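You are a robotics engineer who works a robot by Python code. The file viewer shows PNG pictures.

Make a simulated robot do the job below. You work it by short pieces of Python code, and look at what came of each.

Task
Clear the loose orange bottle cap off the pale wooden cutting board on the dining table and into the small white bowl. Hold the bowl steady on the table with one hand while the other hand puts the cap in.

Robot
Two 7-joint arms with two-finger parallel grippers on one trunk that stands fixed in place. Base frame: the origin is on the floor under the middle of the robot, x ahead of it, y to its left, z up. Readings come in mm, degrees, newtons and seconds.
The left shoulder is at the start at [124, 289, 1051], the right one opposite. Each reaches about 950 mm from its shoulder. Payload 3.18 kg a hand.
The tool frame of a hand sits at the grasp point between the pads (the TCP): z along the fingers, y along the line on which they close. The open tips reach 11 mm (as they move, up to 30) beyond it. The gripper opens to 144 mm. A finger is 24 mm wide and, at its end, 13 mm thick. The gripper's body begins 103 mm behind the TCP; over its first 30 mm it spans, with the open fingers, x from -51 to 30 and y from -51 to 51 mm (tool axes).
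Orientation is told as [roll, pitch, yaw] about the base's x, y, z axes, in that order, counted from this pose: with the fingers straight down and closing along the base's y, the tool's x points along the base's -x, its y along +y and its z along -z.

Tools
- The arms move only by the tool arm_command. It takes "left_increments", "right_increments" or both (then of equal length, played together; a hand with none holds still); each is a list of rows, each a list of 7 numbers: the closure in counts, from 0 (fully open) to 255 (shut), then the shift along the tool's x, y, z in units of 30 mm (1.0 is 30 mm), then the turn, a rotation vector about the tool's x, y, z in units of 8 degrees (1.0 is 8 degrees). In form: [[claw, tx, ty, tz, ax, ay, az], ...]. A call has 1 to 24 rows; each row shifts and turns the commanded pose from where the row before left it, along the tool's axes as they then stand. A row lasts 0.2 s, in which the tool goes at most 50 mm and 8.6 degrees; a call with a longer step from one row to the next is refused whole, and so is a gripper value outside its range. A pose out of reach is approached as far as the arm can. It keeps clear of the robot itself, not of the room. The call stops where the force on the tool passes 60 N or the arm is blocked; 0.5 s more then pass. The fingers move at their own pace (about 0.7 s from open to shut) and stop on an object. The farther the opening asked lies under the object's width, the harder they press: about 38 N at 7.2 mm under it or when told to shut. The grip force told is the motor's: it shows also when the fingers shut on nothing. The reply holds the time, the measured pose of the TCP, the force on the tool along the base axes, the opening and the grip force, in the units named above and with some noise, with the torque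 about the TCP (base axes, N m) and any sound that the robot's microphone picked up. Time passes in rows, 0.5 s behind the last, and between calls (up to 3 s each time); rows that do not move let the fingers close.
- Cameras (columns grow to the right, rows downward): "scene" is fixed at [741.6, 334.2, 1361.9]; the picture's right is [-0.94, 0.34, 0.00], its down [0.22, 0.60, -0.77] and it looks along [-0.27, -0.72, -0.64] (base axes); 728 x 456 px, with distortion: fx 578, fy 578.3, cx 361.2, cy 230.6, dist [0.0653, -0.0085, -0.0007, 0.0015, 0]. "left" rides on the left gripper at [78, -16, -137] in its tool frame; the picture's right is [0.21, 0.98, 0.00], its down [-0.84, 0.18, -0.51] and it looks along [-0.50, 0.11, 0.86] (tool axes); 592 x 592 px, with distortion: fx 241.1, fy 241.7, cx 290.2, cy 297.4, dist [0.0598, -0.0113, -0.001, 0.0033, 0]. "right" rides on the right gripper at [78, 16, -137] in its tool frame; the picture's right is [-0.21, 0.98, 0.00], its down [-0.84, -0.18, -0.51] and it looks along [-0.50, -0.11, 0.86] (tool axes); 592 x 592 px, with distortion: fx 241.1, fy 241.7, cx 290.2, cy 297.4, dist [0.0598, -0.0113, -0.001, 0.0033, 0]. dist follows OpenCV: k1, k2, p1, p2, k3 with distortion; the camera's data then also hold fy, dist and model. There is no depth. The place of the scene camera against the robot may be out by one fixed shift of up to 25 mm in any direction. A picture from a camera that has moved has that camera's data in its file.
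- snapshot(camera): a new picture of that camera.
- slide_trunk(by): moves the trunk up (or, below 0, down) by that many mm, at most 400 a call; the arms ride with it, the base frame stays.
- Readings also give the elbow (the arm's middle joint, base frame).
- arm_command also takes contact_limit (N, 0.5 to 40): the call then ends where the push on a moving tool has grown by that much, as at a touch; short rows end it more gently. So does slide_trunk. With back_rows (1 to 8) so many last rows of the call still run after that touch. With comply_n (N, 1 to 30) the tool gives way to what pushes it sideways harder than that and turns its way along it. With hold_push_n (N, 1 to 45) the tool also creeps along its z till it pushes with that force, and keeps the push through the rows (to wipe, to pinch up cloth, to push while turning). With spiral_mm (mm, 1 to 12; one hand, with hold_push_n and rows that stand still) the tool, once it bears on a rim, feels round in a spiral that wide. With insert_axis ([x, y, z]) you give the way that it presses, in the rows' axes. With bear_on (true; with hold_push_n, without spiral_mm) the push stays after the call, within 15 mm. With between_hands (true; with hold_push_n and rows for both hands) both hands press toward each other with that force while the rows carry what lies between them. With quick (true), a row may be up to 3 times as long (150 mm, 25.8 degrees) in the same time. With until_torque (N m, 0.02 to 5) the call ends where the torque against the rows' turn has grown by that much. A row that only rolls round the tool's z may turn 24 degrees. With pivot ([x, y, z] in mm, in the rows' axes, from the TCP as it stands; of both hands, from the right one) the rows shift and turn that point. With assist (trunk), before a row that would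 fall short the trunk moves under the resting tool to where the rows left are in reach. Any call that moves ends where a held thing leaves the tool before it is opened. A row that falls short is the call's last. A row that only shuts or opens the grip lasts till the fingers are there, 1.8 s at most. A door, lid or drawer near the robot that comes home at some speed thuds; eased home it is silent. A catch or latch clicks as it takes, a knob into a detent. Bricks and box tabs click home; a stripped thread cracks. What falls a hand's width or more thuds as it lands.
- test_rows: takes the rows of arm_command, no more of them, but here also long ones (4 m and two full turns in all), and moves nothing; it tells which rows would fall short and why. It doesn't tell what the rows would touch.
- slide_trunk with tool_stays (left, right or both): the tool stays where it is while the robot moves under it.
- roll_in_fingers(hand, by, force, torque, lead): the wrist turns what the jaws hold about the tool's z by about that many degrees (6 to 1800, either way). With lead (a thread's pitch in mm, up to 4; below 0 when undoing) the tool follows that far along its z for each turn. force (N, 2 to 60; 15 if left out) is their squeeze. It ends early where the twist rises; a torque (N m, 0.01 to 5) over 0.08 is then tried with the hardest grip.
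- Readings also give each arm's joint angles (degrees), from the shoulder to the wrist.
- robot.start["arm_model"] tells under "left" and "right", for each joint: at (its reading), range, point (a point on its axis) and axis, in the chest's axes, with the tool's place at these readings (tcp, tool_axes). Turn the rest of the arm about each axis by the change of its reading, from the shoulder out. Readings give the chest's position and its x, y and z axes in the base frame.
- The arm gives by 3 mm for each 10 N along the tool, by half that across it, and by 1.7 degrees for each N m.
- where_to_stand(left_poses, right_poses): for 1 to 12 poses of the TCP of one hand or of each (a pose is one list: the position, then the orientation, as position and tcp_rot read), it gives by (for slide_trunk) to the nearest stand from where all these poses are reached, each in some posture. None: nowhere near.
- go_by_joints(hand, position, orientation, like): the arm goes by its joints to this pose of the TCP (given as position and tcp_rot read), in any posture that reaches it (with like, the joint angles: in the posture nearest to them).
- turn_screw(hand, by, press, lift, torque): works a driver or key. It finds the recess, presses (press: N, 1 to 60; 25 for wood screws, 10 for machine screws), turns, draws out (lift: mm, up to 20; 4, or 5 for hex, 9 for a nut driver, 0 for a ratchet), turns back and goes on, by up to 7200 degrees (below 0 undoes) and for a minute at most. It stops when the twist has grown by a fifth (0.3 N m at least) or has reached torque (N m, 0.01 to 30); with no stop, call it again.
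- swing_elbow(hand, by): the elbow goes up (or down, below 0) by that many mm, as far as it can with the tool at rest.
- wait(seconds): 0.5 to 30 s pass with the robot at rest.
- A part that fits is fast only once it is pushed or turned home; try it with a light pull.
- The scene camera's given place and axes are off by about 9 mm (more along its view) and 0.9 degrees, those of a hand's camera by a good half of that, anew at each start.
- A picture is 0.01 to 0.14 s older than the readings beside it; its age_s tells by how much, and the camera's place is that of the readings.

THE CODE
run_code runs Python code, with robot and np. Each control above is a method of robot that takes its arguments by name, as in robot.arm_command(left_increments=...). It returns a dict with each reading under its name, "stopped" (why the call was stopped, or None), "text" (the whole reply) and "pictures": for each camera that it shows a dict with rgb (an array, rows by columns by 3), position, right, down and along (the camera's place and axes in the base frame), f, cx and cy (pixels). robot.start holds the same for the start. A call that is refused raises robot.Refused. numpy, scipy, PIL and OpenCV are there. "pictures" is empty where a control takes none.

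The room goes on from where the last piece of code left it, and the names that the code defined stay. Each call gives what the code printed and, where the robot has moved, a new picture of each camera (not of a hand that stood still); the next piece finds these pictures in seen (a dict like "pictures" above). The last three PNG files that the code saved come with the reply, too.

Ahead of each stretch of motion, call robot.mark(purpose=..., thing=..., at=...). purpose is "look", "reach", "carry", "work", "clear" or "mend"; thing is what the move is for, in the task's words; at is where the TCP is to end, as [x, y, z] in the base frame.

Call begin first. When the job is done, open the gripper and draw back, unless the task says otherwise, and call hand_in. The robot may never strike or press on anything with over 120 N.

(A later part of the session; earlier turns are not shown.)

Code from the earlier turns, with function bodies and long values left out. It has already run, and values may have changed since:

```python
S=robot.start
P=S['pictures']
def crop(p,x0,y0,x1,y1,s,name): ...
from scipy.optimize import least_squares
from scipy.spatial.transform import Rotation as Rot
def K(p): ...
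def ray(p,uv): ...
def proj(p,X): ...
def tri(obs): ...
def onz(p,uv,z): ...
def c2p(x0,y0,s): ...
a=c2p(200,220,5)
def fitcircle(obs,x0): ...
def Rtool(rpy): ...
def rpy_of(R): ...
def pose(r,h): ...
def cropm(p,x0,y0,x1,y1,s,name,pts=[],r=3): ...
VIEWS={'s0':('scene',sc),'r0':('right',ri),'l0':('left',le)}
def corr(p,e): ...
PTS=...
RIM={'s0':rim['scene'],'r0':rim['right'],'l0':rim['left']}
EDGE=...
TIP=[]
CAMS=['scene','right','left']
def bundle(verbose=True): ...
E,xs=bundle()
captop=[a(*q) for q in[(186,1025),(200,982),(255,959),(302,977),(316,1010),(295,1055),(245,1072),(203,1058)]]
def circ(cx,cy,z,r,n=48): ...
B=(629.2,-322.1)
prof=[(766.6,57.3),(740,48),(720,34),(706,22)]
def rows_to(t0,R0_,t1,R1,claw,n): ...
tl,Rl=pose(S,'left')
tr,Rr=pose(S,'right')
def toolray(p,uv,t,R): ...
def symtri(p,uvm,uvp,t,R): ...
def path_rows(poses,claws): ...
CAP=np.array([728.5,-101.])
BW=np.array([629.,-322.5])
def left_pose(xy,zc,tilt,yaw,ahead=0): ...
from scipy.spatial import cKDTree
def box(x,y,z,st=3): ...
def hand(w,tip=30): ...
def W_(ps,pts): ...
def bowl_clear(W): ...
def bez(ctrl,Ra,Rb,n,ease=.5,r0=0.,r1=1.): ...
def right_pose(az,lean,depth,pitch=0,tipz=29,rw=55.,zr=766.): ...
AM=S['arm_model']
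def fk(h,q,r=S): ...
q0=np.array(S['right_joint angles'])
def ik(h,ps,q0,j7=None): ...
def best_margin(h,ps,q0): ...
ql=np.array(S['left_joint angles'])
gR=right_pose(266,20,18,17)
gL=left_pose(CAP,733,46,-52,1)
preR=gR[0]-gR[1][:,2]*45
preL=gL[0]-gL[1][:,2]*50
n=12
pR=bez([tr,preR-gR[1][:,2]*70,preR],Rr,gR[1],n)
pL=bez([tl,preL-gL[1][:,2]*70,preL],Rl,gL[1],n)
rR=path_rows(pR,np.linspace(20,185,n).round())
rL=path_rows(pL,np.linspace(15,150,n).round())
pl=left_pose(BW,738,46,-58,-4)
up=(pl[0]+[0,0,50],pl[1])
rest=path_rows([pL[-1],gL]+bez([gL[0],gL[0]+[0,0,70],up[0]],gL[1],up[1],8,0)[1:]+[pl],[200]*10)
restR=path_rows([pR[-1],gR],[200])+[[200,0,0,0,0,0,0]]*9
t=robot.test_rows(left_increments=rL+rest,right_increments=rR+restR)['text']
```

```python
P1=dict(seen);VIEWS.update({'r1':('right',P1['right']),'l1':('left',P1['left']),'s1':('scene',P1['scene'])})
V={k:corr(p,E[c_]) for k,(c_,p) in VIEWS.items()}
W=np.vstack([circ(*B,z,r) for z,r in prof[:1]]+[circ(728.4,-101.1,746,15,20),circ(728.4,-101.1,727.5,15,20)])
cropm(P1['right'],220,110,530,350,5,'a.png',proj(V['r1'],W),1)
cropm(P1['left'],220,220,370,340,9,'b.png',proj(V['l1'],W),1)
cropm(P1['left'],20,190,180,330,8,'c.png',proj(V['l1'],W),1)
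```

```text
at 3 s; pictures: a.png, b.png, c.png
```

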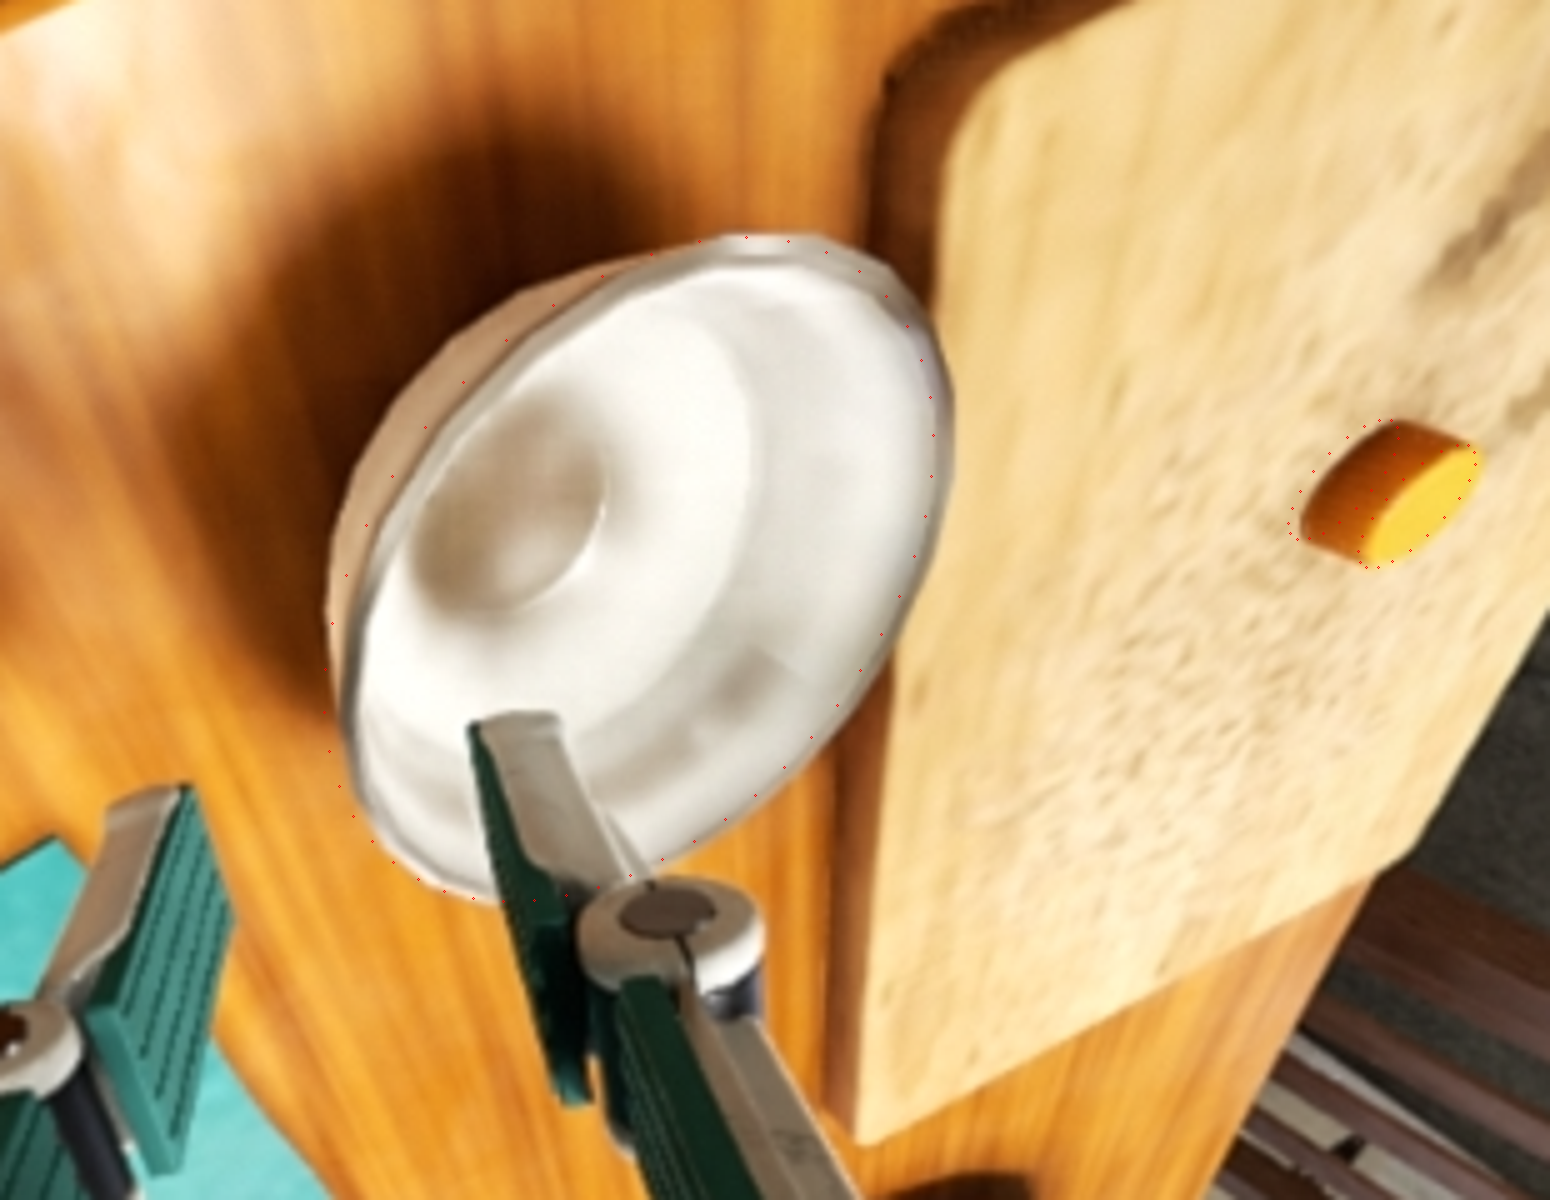

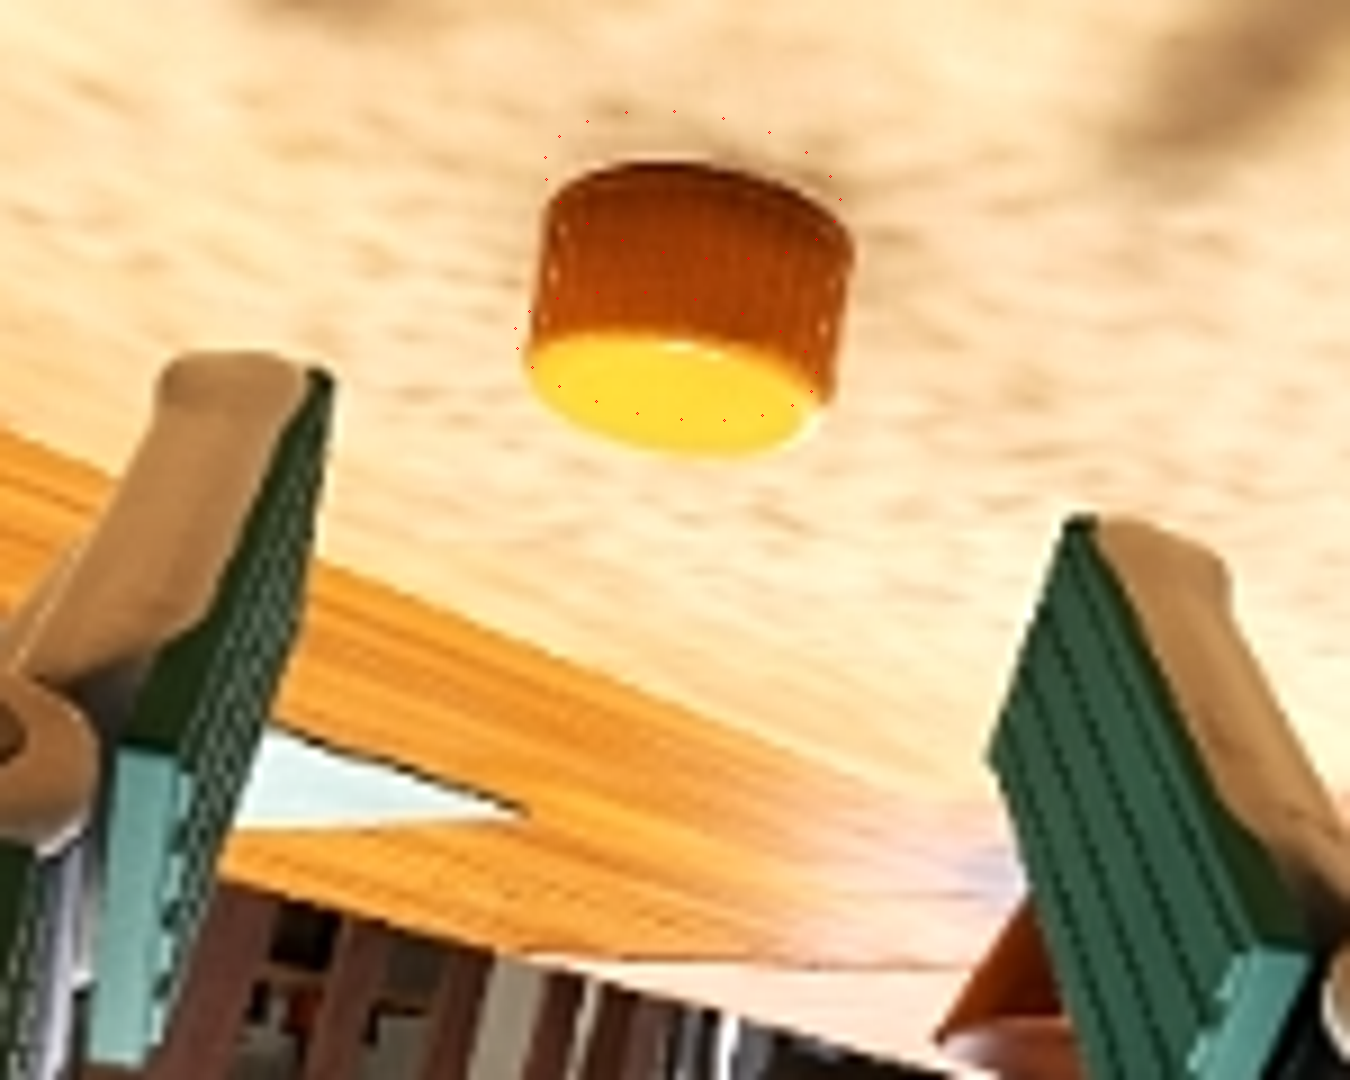

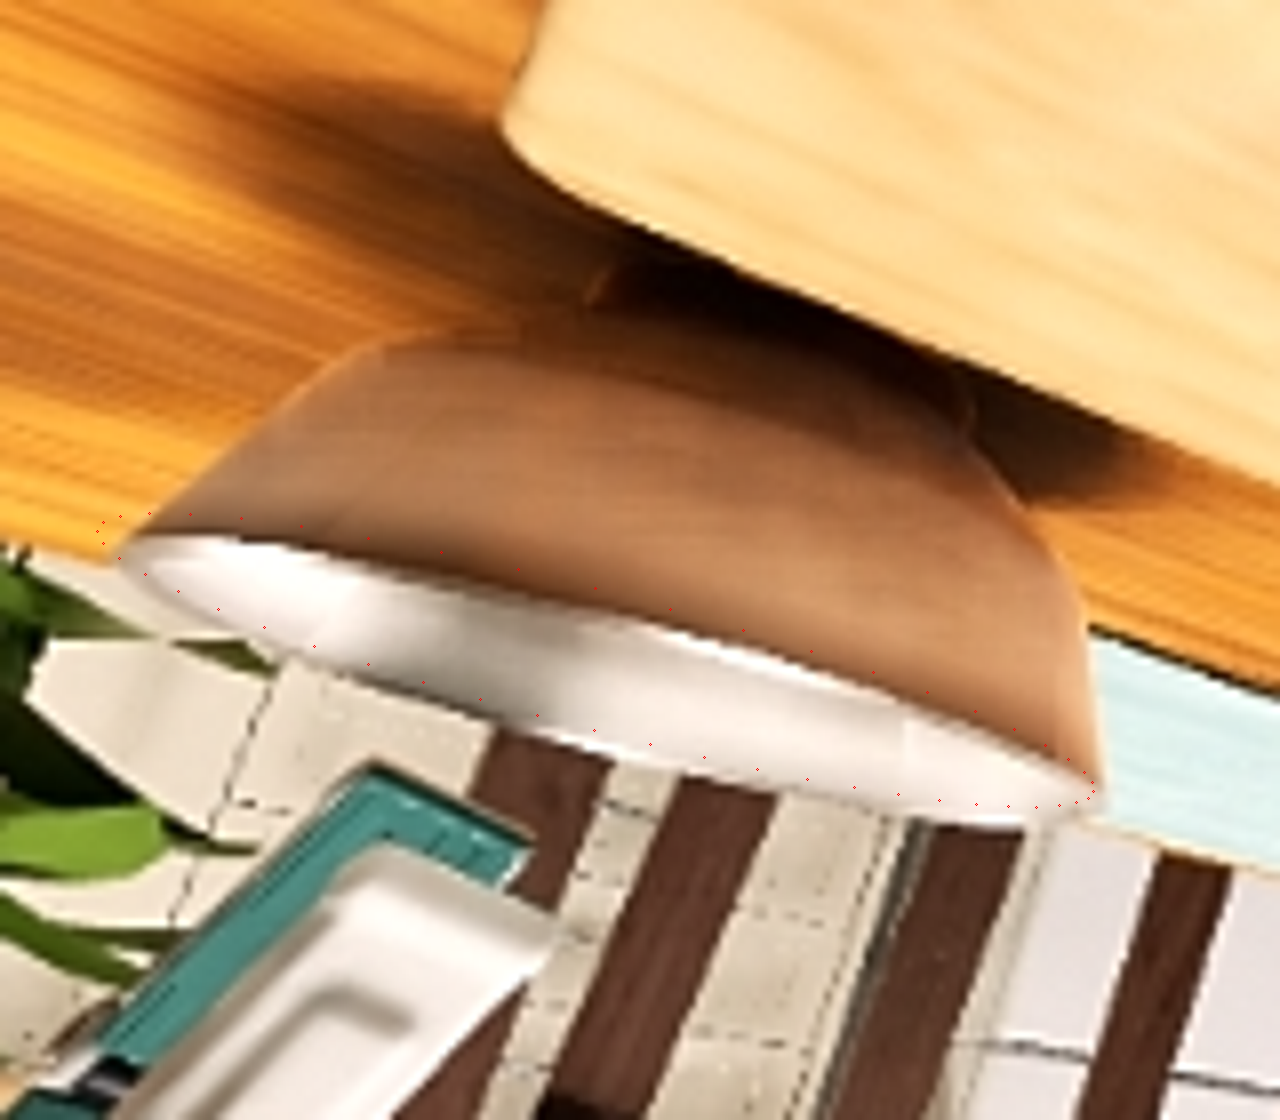

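```python
ra=c2p(220,110,5);lb=c2p(220,220,9);lc=c2p(20,190,8)
def pose_from_cam(h,p):
    t0,R0_=pose(S,h);p0=P[h]
    def A_(p):
        u,_,vt=np.linalg.svd(np.stack([p['right'],p['down'],p['along']],1));return u@vt
    R=A_(p)@A_(p0).T@R0_;return p['position']-R@(R0_.T@(p0['position']-t0)),R
for h in('left','right'):
    t,R=pose_from_cam(h,P1[h]);print(h,t.round(1),rpy_of(R).round(1))
PTS['cap'][1].update({'l1':lb(677,397),'r1':ra(1422,506)})
PTS['matFL'][1]['l1']=lb(530,815);PTS['matNL'][1]['r1']=ra(54,836);PTS['bNR'][1]['r1']=ra(975,100);PTS['bFR'][1]['r1']=ra(866,1145)
RIM['r1']=[ra(*q) for q in[(348,700),(368,570),(450,420),(560,315),(680,250),(790,235),(885,268),(935,335),(955,430),(935,560),(870,690),(760,807),(660,868),(490,903),(410,872),(360,800)]]
RIM['l1']=[lc(*q) for q in[(115,558),(190,533),(400,568),(650,622),(900,700),(1060,765),(1104,805),(1000,826),(780,793),(500,728),(260,655),(150,600)]]
CT={'l1':[lb(*q) for q in[(524,365),(570,338),(680,340),(780,368),(828,408),(790,443),(710,458),(610,441),(545,405)]],'s0':captop,'r1':[ra(*q) for q in[(1362,545),(1395,490),(1440,455),(1475,446),(1480,480),(1440,533),(1385,566)]]}
CB={'l1':[lb(*q) for q in[(548,200),(590,173),(670,161),(760,177),(830,215)]],'r1':[ra(*q) for q in[(1302,520),(1325,475),(1360,440),(1400,421)]],'s0':[a(*q) for q in[(205,1097),(250,1114),(300,1093)]]}
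TIP2=[('l1',pose_from_cam('left',P1['left']),sx,sy,59.3/2,0,lb(X,Y)) for sx,sy,X,Y in[(1,-1,335,372),(-1,-1,303,622),(1,1,1066,518),(-1,1,986,760)]]
TIP2+=[('r1',pose_from_cam('right',P1['right']),sx,sy,39.3/2,1,ra(X,Y)) for sx,sy,X,Y in[(1,-1,192,784),(-1,-1,236,915),(1,1,468,722)]]
TIP2+=[('l1',pose_from_cam('right',P1['right']),sx,sy,39.3/2,1,lc(X,Y)) for sx,sy,X,Y in[(1,-1,368,768),(-1,-1,530,848)]]
def cdist(p,C,uvs):
    Q=proj(p,circ(*C,180));Q2=np.roll(Q,-1,0);D=Q2-Q;out=[]
    for uv in uvs:
        s=np.clip(((uv-Q)*D).sum(1)/(D*D).sum(1),0,1);e=uv-(Q+s[:,None]*D);i=np.argmin((e*e).sum(1))
        out.append(np.linalg.norm(e[i])*np.sign(D[i,0]*e[i,1]-D[i,1]*e[i,0]))
    return np.array(out)
def bundle2():
    G=['table','mat','board','cap'];names=list(PTS);x0=list(xs)+[15,29,30];ic=32+2*names.index('cap')
    def res(x,show=False):
        E={c:x[6*i:6*i+6] for i,c in enumerate(CAMS)};Z=dict(zip(G,x[18:22]))
        V={k:corr(p,E[c]) for k,(c,p) in VIEWS.items()}
        r=list(E['scene']/[14,14,16,.7,.7,.7])+list(E['right']/[3.5,3.5,4.5,.45,.45,.45])+list(E['left']/[3.5,3.5,4.5,.45,.45,.45])
        r+=[(Z['mat']-Z['table']-3)/1.5,(x[26]-11.5)/1,(x[27]-72)/.7,(x[28]-11)/1,(x[-2]-29)/2,(x[-1]-29.5)/1.5]
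        for i,n in enumerate(names):
            X=[x[32+2*i],x[33+2*i],Z[PTS[n][0]]]
            for v,uv in PTS[n][1].items():
                e=proj(V[v],X)[0]-uv;r+=list(e/(2 if n=='bNR' and v=='r1' else .8))
                if show: print(n,v,e.round(1),end='; ')
        for nm,D,C in(('rim',RIM,x[22:26]),('ct',CT,(x[ic],x[ic+1],Z['cap'],x[-3])),('cb',CB,(x[ic],x[ic+1],Z['board'],x[-3]))):
            for v,uvs in D.items():
                e=cdist(V[v],C,np.array(uvs));r+=list(e/1.3)
                if show: print(nm,v,e.round(1))
        for v,uvs in EDGE.items():
            for uv in uvs:
                q=onz(V[v],uv,Z['table']);r.append((q[0]-x[30]-x[31]*q[1]/1000)/2.5)
        for v,(t,R),sx,sy,w,uv in TIP: r+=list((proj(V[v],t+R@[sx*x[26],sy*x[27],x[28+w]])[0]-uv)/1.5)
        for v,(t,R),sx,sy,hw,k,uv in TIP2:
            e=proj(V[v],t+R@[sx*x[26],sy*(hw+x[27]-72),x[-2+k]])[0]-uv;r+=list(e/1.)
            if show: print('tip',v,e.round(1),end='; ')
        return np.array(r)
    s=least_squares(res,x0);x=s.x;sd=np.sqrt(np.diag(np.linalg.pinv(s.jac.T@s.jac)));res(x,True)
    E={c:x[6*i:6*i+6] for i,c in enumerate(CAMS)}
    print();print({k:v.round(2) for k,v in E.items()});print('z',x[18:22].round(1),sd[18:22].round(1),'rim',x[22:26].round(1),sd[22:26].round(1),'fing',x[26:30].round(1),x[-3:].round(1),'cost',s.cost,'cap',x[ic:ic+2].round(1))
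    return E,x,x[ic:ic+2]
E2,x2,CAP2=bundle2()
V={k:corr(p,E2[c_]) for k,(c_,p) in VIEWS.items()}
BW=x2[22:24]
for q in[(115,556),(170,505),(230,452),(290,398),(365,345),(450,322),(590,296),(610,266),(1104,800),(1097,720),(1085,610),(1040,520),(975,440),(975,410)]:
    o,d=ray(V['l1'],lc(*q));s=((BW-o[:2])@d[:2])/(d[:2]@d[:2]);X=o+s*d;print(q,round(np.hypot(*(X[:2]-BW)),1),X[2].round(1))
print('inner ring',least_squares(lambda y:cdist(V['r1'],(*BW,*y),np.array([ra(*q) for q in[(690,320),(740,380),(750,470),(725,570),(660,680),(590,730),(420,735),(370,690)]])),[735,43]).x)
print('bottom',least_squares(lambda y:cdist(V['r1'],(*BW,*y),np.array([ra(*q) for q in[(603,490),(590,545),(540,598),(470,610),(415,560),(425,500),(470,430),(560,410)]])),[715,18]).x)
```

```text
left [698.5 -61.1 796.8] [  0.2 -46.  -51.8]
right [ 607.5 -393.7  816.2] [ 20.8 -15.6  -9.7]
tabL r0 [-0.4 -0.4]; tabL l0 [0.3 0.4]; tabR r0 [-0.2 -0.1]; tabR s0 [-0.1  0.3]; matFL r0 [-0.   0.2]; matFL s0 [0. 0.]; matFL l0 [0.4 0.4]; matFL l1 [-0.8  0.3]; matFR r0 [-0.2  0.2]; matFR s0 [0.1 0.2]; matNR s0 [-0. -0.]; matNL r0 [-0.4 -0.7]; matNL s0 [0.3 0.2]; matNL r1 [0.2 0.5]; bNR r0 [0.5 0.3]; bNR s0 [-0.2 -0.9]; bNR l0 [ 0.2 -0.2]; bNR r1 [ 0.8 -0.1]; bNL r0 [-0.5 -1. ]; bNL l0 [0.2 0.9]; bFR r0 [0.6 0.1]; bFR s0 [0.3 0. ]; bFR r1 [-0.   0.8]; bFL l0 [ 0. -0.]; cap s0 [-0.3  0. ]; cap l0 [0.5 0.5]; cap l1 [-0.8 -0.3]; cap r1 [0.3 0.8]; rim s0 [ 0.1  0.2 -0.  -0.2 -0.4 -0.7  0.2  0.1  0.3  0.6  0.2 -0.7]
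rim r0 [-0.2  0.2  0.4 -0.4  0.4 -1.  -0.  -0.7 -0.7  0.5  0.5 -0.4]
rim l0 [ 0.1  0.5  0.6 -0.4 -0.8 -0.7 -0.  -0.7 -0.   0.3 -0.2 -1.1]
rim r1 [-1.2  0.1  0.6  0.2  0.3  0.1  0.2 -0.2 -0.1  0.4  0.6  0.  -0.7  0.
  0.6 -0.1]
rim l1 [-1.4  0.5 -0.1  0.4  0.2  0.6  0.8  0.6  0.7  1.   1.5  0.6]
ct l1 [-0.5 -0.7 -0.9 -0.4  0.6  0.   0.6  0.5 -0.1]
ct s0 [-0.3  0.6  0.1 -0.1  0.4  0.8 -0.1 -0.6]
ct r1 [ 1.1  1.3  0.6  0.   0.4  0.2 -0.6]
cb l1 [ 0.  -0.6 -0.4 -0.3 -0. ]
cb r1 [-0.3 -0.  -0.1  0.2]
cb s0 [-0.1 -0.2 -0.1]
tip l1 [0.2 0. ]; tip l1 [-0.3  0.3]; tip l1 [ 1.2 -0.3]; tip l1 [ 1.1 -0.8]; tip r1 [-0.7 -1.2]; tip r1 [-1.  0.]; tip r1 [ 0.2 -0.5]; tip l1 [-0.5 -0.2]; tip l1 [-1.5 -0.9]; 
{'scene': array([-12.71,   0.05,   9.72,   1.46,   0.7 ,   0.26]), 'right': array([ 0.03,  1.4 ,  4.8 , -0.08,  0.15,  0.5 ]), 'left': array([-2.07, -4.  ,  1.62,  0.21, -0.49,  0.24])}
z [710.5 712.8 732.4 749.7] [1.5 1.2 0.7 0.6] rim [ 629.2 -320.5  770.6   57.3] [0.5 0.5 0.6 0.3] fing [ 11.5  72.6   9.6 -47.4] [15.1 28.9 29. ] cost 41.572086498256006 cap [ 729.  -100.5]
(115, 556) 55.9 770.9
(170, 505) 53.4 762.6
(230, 452) 50.4 753.5
(290, 398) 47.3 744.0
(365, 345) 42.7 733.4
(450, 322) 35.9 726.0
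(590, 296) 23.4 714.7
(610, 266) 22.5 709.2
(1104, 800) 57.9 769.1
(1097, 720) 53.6 756.2
(1085, 610) 47.5 738.5
(1040, 520) 37.8 725.6
(975, 440) 26.0 715.6
(975, 410) 24.8 710.7
inner ring [738.86047841  41.92259761]
bottom [720.69875532  20.49803676]
at 3 s; pictures: none, as the robot has not moved
```

```python
CAP=np.array([729.,-100.7]);BW=np.array([629.2,-320.7])
cmdR=pR[-1];cmdL=pL[-1]
gR=right_pose(266,17.7,20,17,tipz=29,rw=54.6,zr=770.8)
pR2=bez([cmdR[0],gR[0]-gR[1][:,2]*22,gR[0]],cmdR[1],gR[1],4,r1=.6)
rR=path_rows(pR2,[190,200,210,220])+[[238,0,0,0,0,0,0],[255,0,0,0,0,0,0]]
t=robot.test_rows(right_increments=rR)['text'];print(t)
if t.startswith('every row'):
    robot.mark(purpose='reach',thing='small white bowl',at=[float(v) for v in gR[0]])
    r2=robot.arm_command(right_increments=rR);print(r2['text']);print(gR[0],rpy_of(gR[1]));cmdR=gR
```

```text
every row is in reach
time: 5.3
left_position: [699.1, -62.7, 797.0]
left_tcp_rot: [-0.1, -46.0, -51.6]
left_ft_force: [1.5, 0.7, -0.1]
left_mean force: [-0.03, 0.29, 0.16]
left_torque: [-0.02, -0.02, -0.03]
left_opening: 59.3
left_grasp_force: 0.1
left_joint angles: [106.3, 21.8, -96.5, 96.4, -133.6, 48.5, -156.2]
left_elbow: [471.8, 392.6, 1016.0]
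right_position: [623.8, -376.5, 778.3]
right_tcp_rot: [18.5, -16.7, -9.0]
right_ft_force: [-0.4, 0.7, 0.8]
right_mean force: [-0.17, 1.0, 0.64]
right_torque: [0.08, -0.06, 0.01]
right_opening: 9.8
right_grasp_force: 37.7
right_joint angles: [-31.1, 116.3, 34.9, 110.7, -92.0, 48.0, -150.1]
right_elbow: [279.4, -608.3, 1138.1]
right joints allow a turn about the tool's z of: [320.0, -20.0]
trunk travel left (down, up): [-137.0, 233.0]
chest position: [106.0, -0.2, 1059.2]
chest axes: [[0.9331, 0.0, -0.3597], [0.0, 1.0, 0.0], [0.3597, 0.0, 0.9331]]
[ 622.58382685 -377.5938039   778.99931235] [ 18.45503025 -16.17256534  -9.31051136]
at 5 s; pictures: scene, right
```

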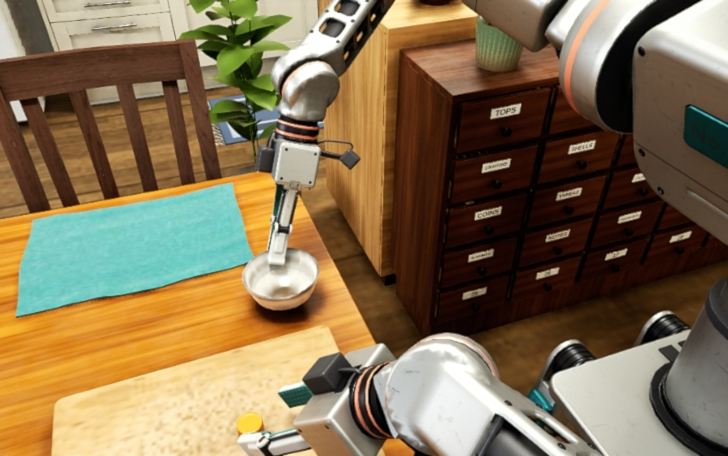

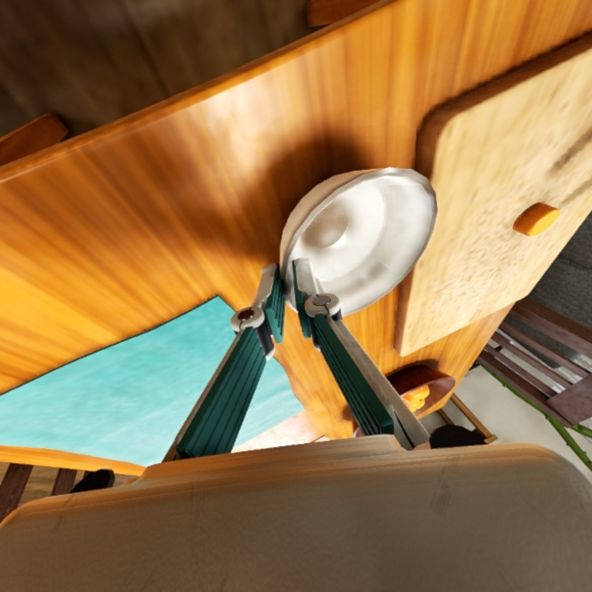

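```python
P2=dict(seen);P2['left']=robot.snapshot(camera='left')['pictures']['left']
V2={k:corr(P2[k],E2[k]) for k in P2}
W=np.vstack([circ(629.2,-320.5,770.6,57.3)])
cropm(P2['right'],240,140,460,350,5,'a.png',proj(V2['right'],W),1)
cropm(P2['scene'],225,220,345,330,8,'b.png',proj(V2['scene'],W),1)
cropm(P2['left'],20,190,180,330,8,'c.png',proj(V2['left'],W),1)
```

```text
at 5 s; pictures: a.png, b.png, c.png
```

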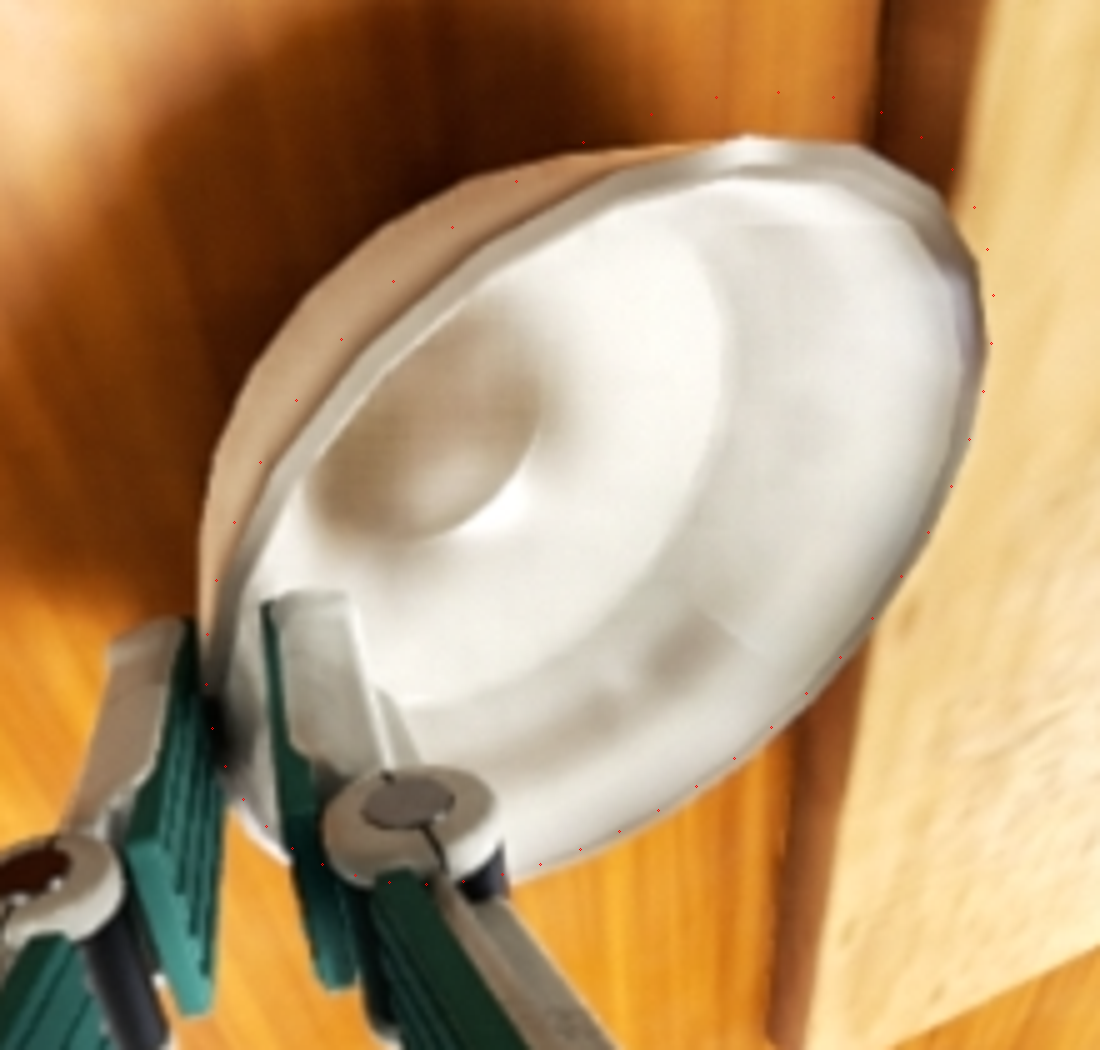

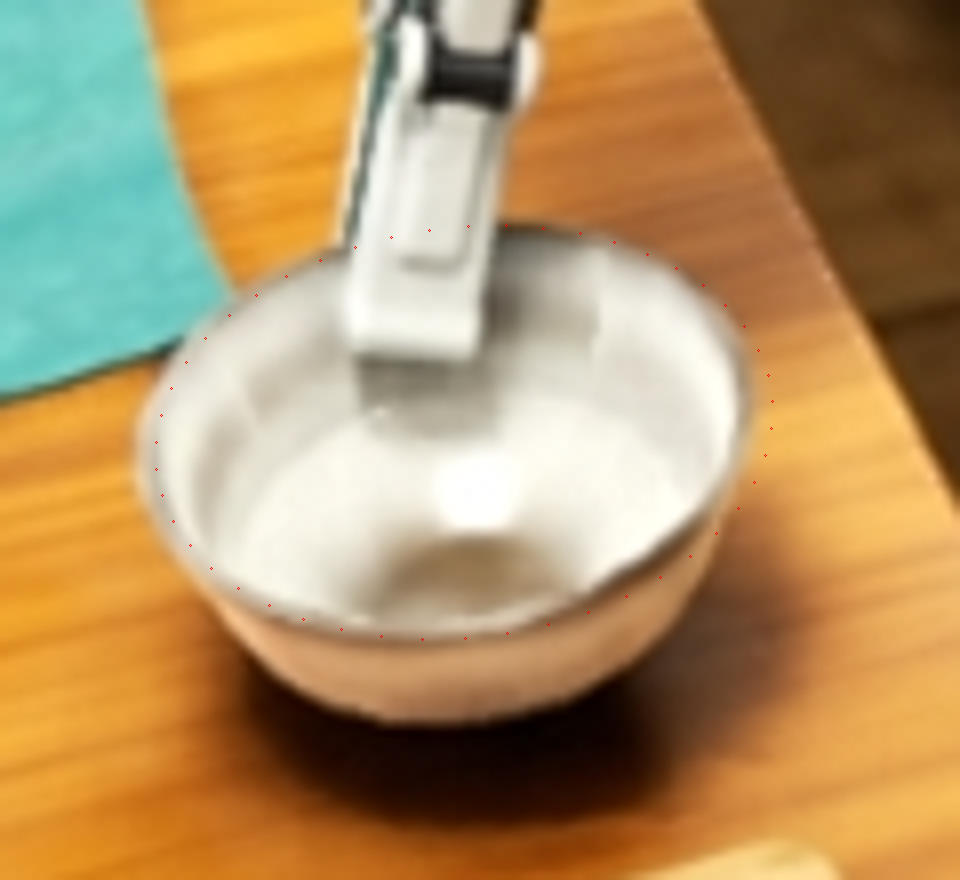

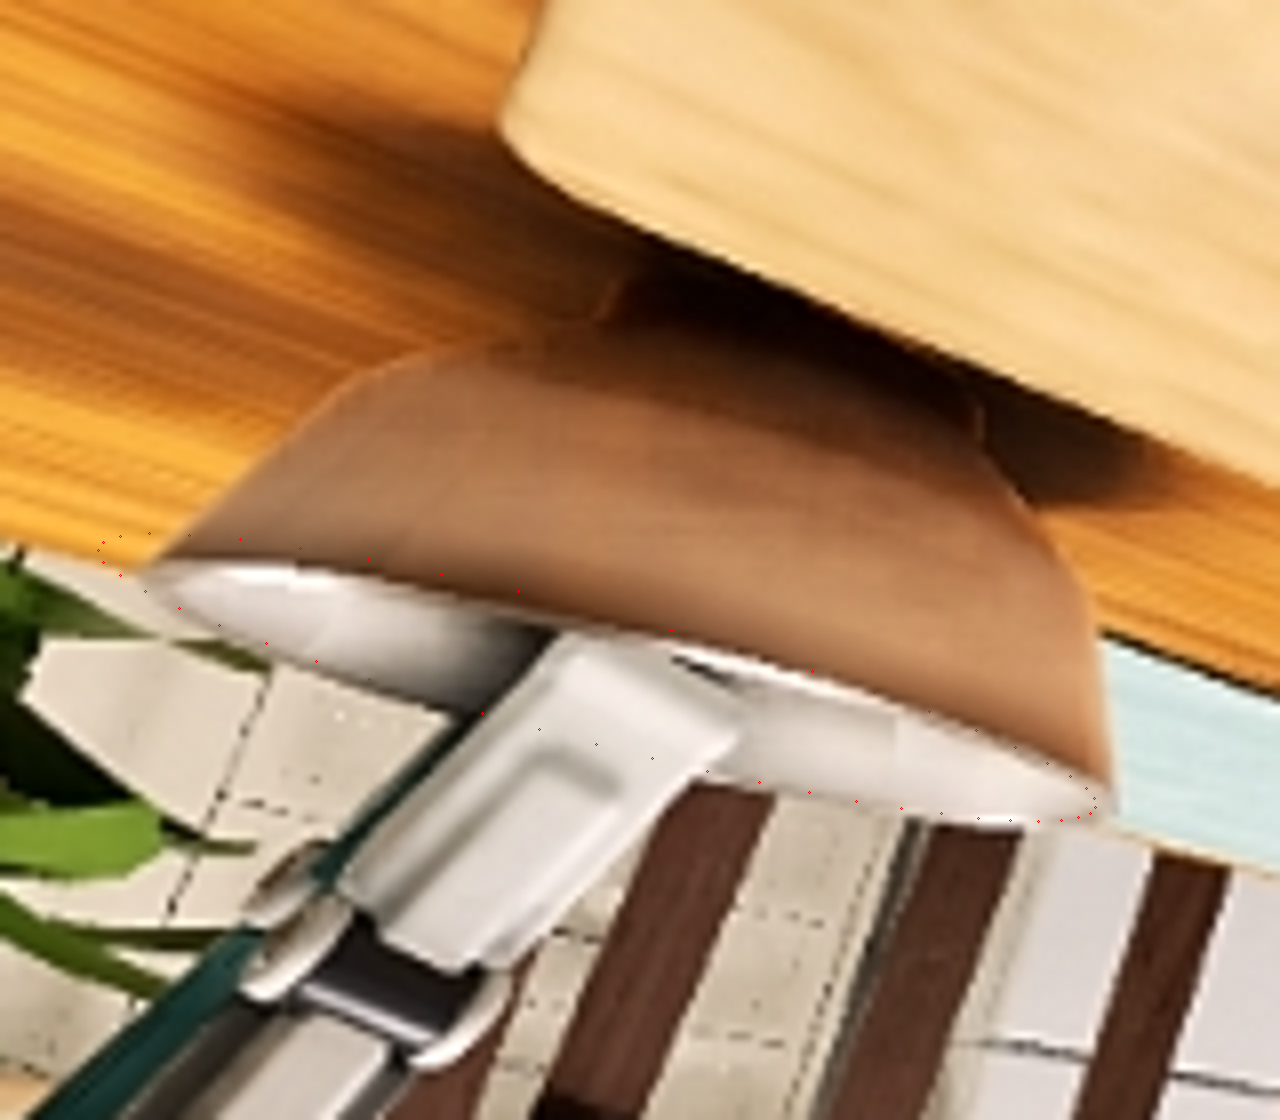

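```python
ra2=c2p(240,140,5);sb=c2p(225,220,8)
RM={'right':[ra2(*q) for q in[(215,650),(262,490),(360,352),(490,240),(620,170),(750,136),(865,147),(940,195),(985,310),(965,460),(880,620),(760,750),(620,840)]],
'scene':[sb(*q) for q in[(138,450),(175,355),(280,272),(540,226),(680,275),(750,390),(720,500),(600,598),(430,643),(260,610),(170,535)]],
'left':[lc(*q) for q in[(140,580),(210,560),(420,585),(800,668),(1000,740),(1115,805),(1000,826),(780,793),(420,707),(250,660)]]}
def rimres(y):
    Rb=Rot.from_rotvec(np.radians([y[3],y[4],0])).as_matrix();r=[]
    for k,uvs in RM.items():
        p=dict(V2[k]);p['position']=Rb.T@(p['position']-y[:3])
        for a_ in('right','down','along'):p[a_]=Rb.T@p[a_]
        r+=list(cdist(p,(0,0,0,57.3),np.array(uvs)))
    return r
s=least_squares(rimres,[632,-320,771,0,0]);print('bowl now',s.x.round(1),np.std(s.fun).round(2));BW=s.x[:2].copy()
gL=left_pose(CAP,737.3,46,-52,1)
pL2=bez([cmdL[0],gL[0]],cmdL[1],gL[1],4)
rL=path_rows(pL2,[152,158,166,174])+[[195,0,0,0,0,0,0],[211,0,0,0,0,0,0]]
robot.mark(purpose='reach',thing='orange bottle cap',at=[float(v) for v in gL[0]])
r3=robot.arm_command(left_increments=rL);print(r3['text']);print(gL[0]);cmdL=gL
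```

```text
bowl now [ 6.323e+02 -3.216e+02  7.714e+02 -1.000e-01  8.000e-01] 0.51
time: 7.5
left_position: [721.1, -89.9, 765.7]
left_tcp_rot: [-0.1, -45.9, -51.6]
left_ft_force: [-0.1, -0.2, 0.1]
left_mean force: [0.35, 0.16, 0.07]
left_torque: [0.02, -0.02, 0.03]
left_opening: 31.3
left_grasp_force: 30.1
left_joint angles: [105.9, 15.3, -100.1, 86.9, -130.4, 42.8, -156.1]
left_elbow: [482.6, 355.8, 1011.9]
right_position: [623.7, -376.5, 778.3]
right_tcp_rot: [18.5, -16.7, -9.0]
right_ft_force: [0.3, -0.4, 1.8]
right_mean force: [0.11, 0.04, 1.04]
right_torque: [0.06, -0.08, 0.04]
right_opening: 9.2
right_grasp_force: 37.6
right_joint angles: [-30.8, 116.2, 34.9, 110.8, -92.1, 48.2, -150.1]
right_elbow: [279.4, -608.3, 1138.1]
left joints allow a turn about the tool's z of: [100.0, -360.0]
trunk travel left (down, up): [-137.0, 233.0]
chest position: [105.4, -0.5, 1058.6]
chest axes: [[0.9324, 0.0, -0.3615], [0.0, 1.0, 0.0], [0.3615, 0.0, 0.9324]]
[721.24782296 -90.77766587 766.41215882]
at 8 s; pictures: scene, left
```

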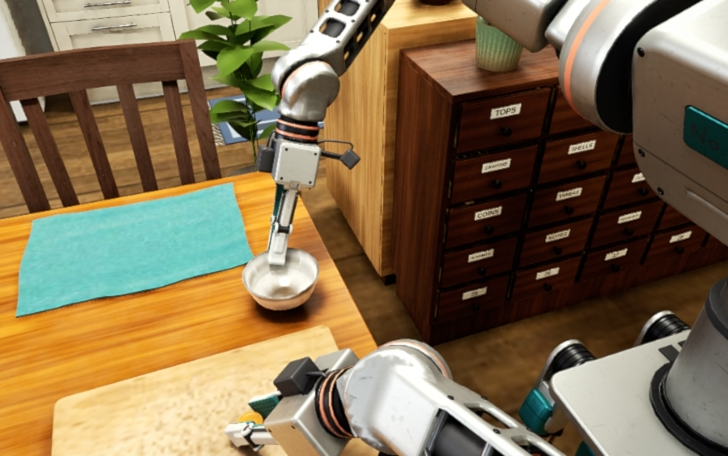

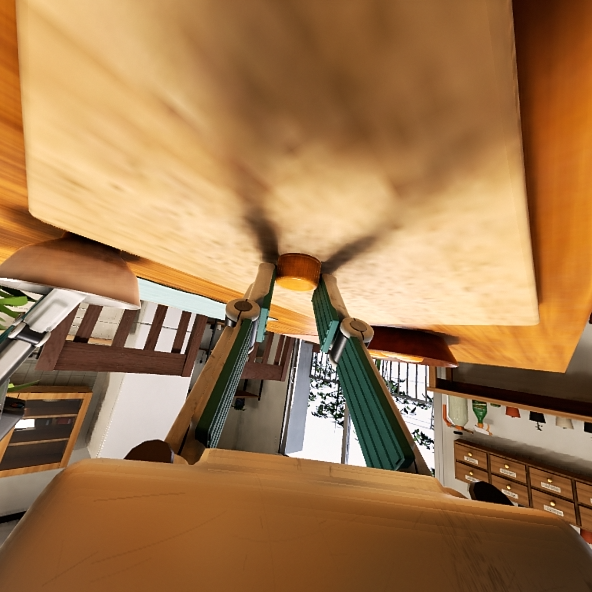

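```python
inner=np.array([(0,720),(20,720.5),(40.5,752),(53,771.5),(57.5,771.5),(47,738)])
dense=np.vstack([np.linspace(p_,q_,40) for p_,q_ in zip(inner[:-1],inner[1:])]);bt=cKDTree(dense)
rt=cKDTree(W_(pose(r3,'right'),hand(9.5,29)))
capl=(np.vstack([circ(*CAP,z,15.5,24) for z in(732.4,741,750)])-gL[0])@gL[1]
H=hand(38,29)
def place(zc,ah,lat,tilt=45,yaw=-59):
    t,R=left_pose(BW,zc,tilt,yaw,ah);return t+R[:,1]*lat,R
for zc in(740,743,746):
    for lat in(0,2):
        print(zc,lat,[(ah,round(bowl_clear(W_(place(zc,ah,lat),H)),1),round(rt.query(W_(place(zc,ah,lat),H))[0].min(),1)) for ah in(-9,-6,-3,0)])
pl=place(745,-5,0.5);h=np.array([np.cos(np.radians(-59)),np.sin(np.radians(-59)),0])
over=pl[0]-h*11+[0,0,20]
pL3=bez([cmdL[0],cmdL[0]+[0,0,75],over-h*35+[0,0,60],over],cmdL[1],pl[1],11,ease=.8,r1=.8)
Hc=np.vstack([hand(31.5,29),capl])
for ps in pL3+[pl]:print(ps[0].round(),round(bowl_clear(W_(ps,Hc)),1),round(rt.query(W_(ps,Hc))[0].min(),1))
rL3=path_rows(pL3,[211]*11);rL4=path_rows(bez([over,pl[0]],pl[1],pl[1],3,0),[211]*3)
print(robot.test_rows(left_increments=rL3+rL4)['text'])
```

```text
740 0 [(-9, np.float64(0.2), np.float64(12.7)), (-6, np.float64(0.5), np.float64(9.8)), (-3, np.float64(0.6), np.float64(6.8)), (0, np.float64(0.8), np.float64(3.9))]
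740 2 [(-9, np.float64(0.1), np.float64(12.7)), (-6, np.float64(0.1), np.float64(9.7)), (-3, np.float64(0.2), np.float64(6.7)), (0, np.float64(0.2), np.float64(3.8))]
743 0 [(-9, np.float64(1.2), np.float64(12.9)), (-6, np.float64(1.8), np.float64(9.9)), (-3, np.float64(2.2), np.float64(6.9)), (0, np.float64(2.4), np.float64(4.0))]
743 2 [(-9, np.float64(0.2), np.float64(12.9)), (-6, np.float64(0.2), np.float64(10.0)), (-3, np.float64(0.5), np.float64(7.0)), (0, np.float64(0.7), np.float64(4.2))]
746 0 [(-9, np.float64(2.8), np.float64(13.2)), (-6, np.float64(3.4), np.float64(10.2)), (-3, np.float64(3.9), np.float64(7.2)), (0, np.float64(4.0), np.float64(4.4))]
746 2 [(-9, np.float64(1.2), np.float64(13.1)), (-6, np.float64(1.8), np.float64(10.1)), (-3, np.float64(2.2), np.float64(7.2)), (0, np.float64(2.4), np.float64(4.2))]
[721. -91. 766.] 151.3 233.3
[721. -92. 776.] 149.2 232.0
[715. -99. 793.] 140.5 224.2
[ 704. -116.  809.] 123.1 207.4
[ 689. -140.  821.] 100.1 184.0
[ 672. -168.  829.] 75.7 153.4
[ 654. -197.  832.] 51.7 121.3
[ 638. -227.  831.] 27.8 89.9
[ 625. -254.  825.] 19.1 60.8
[ 618. -277.  815.] 9.6 37.1
[ 616. -291.  803.] 11.0 26.5
[ 618. -296.  794.] 11.2 22.4
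[ 623. -306.  774.] 5.3 9.2
every row is in reach
at 8 s; pictures: scene
```

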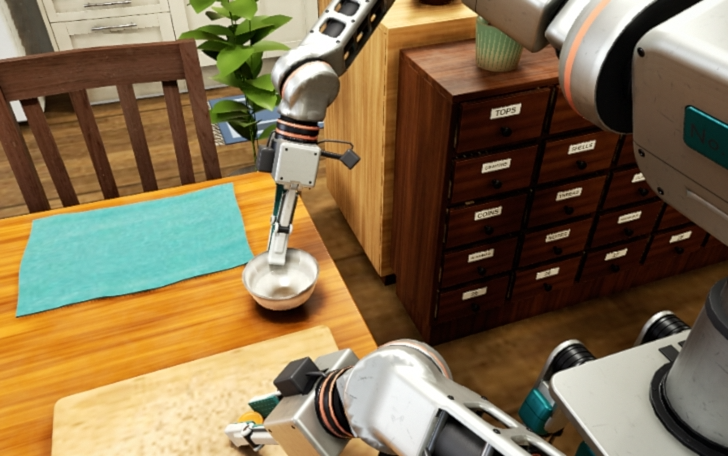

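```python
pl=place(744,-5,0);over=pl[0]-h*8+[0,0,18]
pL3=bez([cmdL[0],cmdL[0]+[0,0,70],over-h*30+[0,0,70],over],cmdL[1],pl[1],11,ease=.8,r1=.8)
print([round(bowl_clear(W_(ps,Hc)),1) for ps in pL3])
rL3=path_rows(pL3,[211]*11);rL4=path_rows(bez([over,pl[0]],pl[1],pl[1],3,0),[211]*3)
t=robot.test_rows(left_increments=rL3+rL4)['text'];print(t)
if t.startswith('every row'):
    robot.mark(purpose='carry',thing='orange bottle cap',at=[float(v) for v in pl[0]])
    r4=robot.arm_command(left_increments=rL3);print(r4['text']);print(over);cmdL=pL3[-1]
```

```text
[np.float64(151.3), np.float64(149.0), np.float64(139.3), np.float64(121.1), np.float64(97.6), np.float64(73.1), np.float64(49.0), np.float64(27.0), np.float64(19.7), np.float64(11.2), np.float64(13.2), np.float64(12.1)]
every row is in reach
time: 10.4
left_position: [619.5, -299.5, 792.5]
left_tcp_rot: [0.1, -45.3, -58.8]
left_ft_force: [-0.7, 0.6, -0.3]
left_torque: [0.0, -0.01, 0.02]
left_opening: 31.3
left_grasp_force: 29.7
left_joint angles: [104.1, -11.8, -95.5, 73.2, -136.1, 53.0, -154.9]
left_elbow: [470.6, 185.4, 1005.4]
right_position: [623.7, -376.5, 778.4]
right_tcp_rot: [18.5, -16.7, -9.0]
right_ft_force: [-1.5, -0.5, 0.6]
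right_torque: [0.05, -0.07, 0.01]
right_opening: 9.2
right_grasp_force: 37.5
right_joint angles: [-31.0, 116.4, 34.8, 110.7, -92.1, 48.1, -150.0]
right_elbow: [279.4, -608.3, 1138.1]
left joints allow a turn about the tool's z of: [0.0, -110.0]
trunk travel left (down, up): [-137.0, 233.0]
chest position: [104.9, -0.5, 1059.1]
chest axes: [[0.9331, -0.0001, -0.3597], [0.0, 1.0, -0.0001], [0.3597, 0.0, 0.9331]]
[ 618.88829204 -299.22548062  791.34493142]
at 10 s; pictures: scene, left
```

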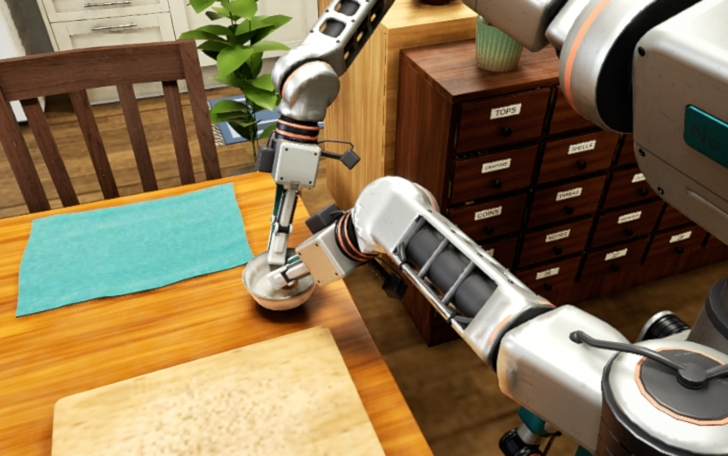

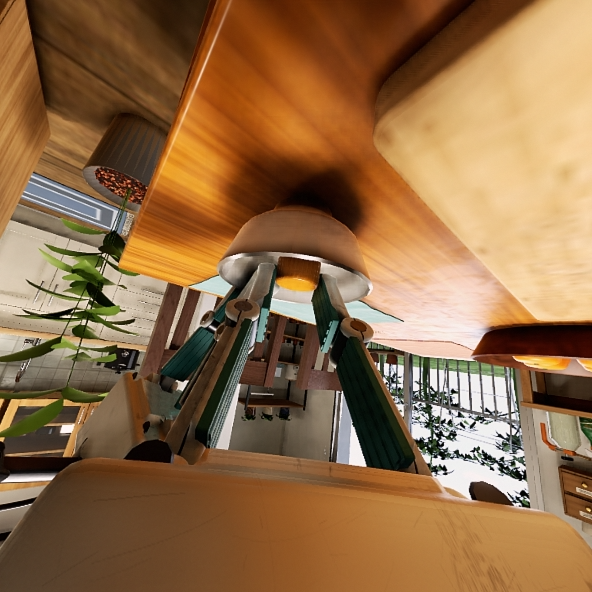

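```python
r5=robot.arm_command(left_increments=rL4,contact_limit=4);print(r5['text']);print(pl[0])
p=robot.snapshot(camera='right')['pictures']['right'];crop(p,250,110,520,350,4,'a.png')
```

```text
time: 11.7
left_position: [623.8, -306.2, 772.9]
left_tcp_rot: [0.1, -45.3, -58.8]
left_ft_force: [0.3, 0.2, -0.4]
left_torque: [0.02, -0.02, 0.0]
left_opening: 31.3
left_grasp_force: 29.5
left_joint angles: [99.9, -13.0, -93.4, 70.0, -138.8, 53.4, -158.3]
left_elbow: [464.3, 174.6, 980.9]
right_position: [623.7, -376.6, 778.3]
right_tcp_rot: [18.5, -16.6, -9.0]
right_ft_force: [-0.1, 0.5, 1.0]
right_torque: [0.04, -0.09, 0.02]
right_opening: 9.2
right_grasp_force: 37.4
right_joint angles: [-31.0, 116.3, 34.9, 110.7, -92.1, 48.1, -150.1]
right_elbow: [279.4, -608.3, 1138.1]
left joints allow a turn about the tool's z of: [0.0, -80.0]
trunk travel left (down, up): [-137.0, 233.0]
chest position: [105.1, -0.5, 1059.1]
chest axes: [[0.933, 0.0, -0.3598], [0.0, 1.0, 0.0], [0.3598, 0.0, 0.933]]
[ 623.00859664 -306.08281902  773.34493142]
at 12 s; pictures: scene, left, a.png
```

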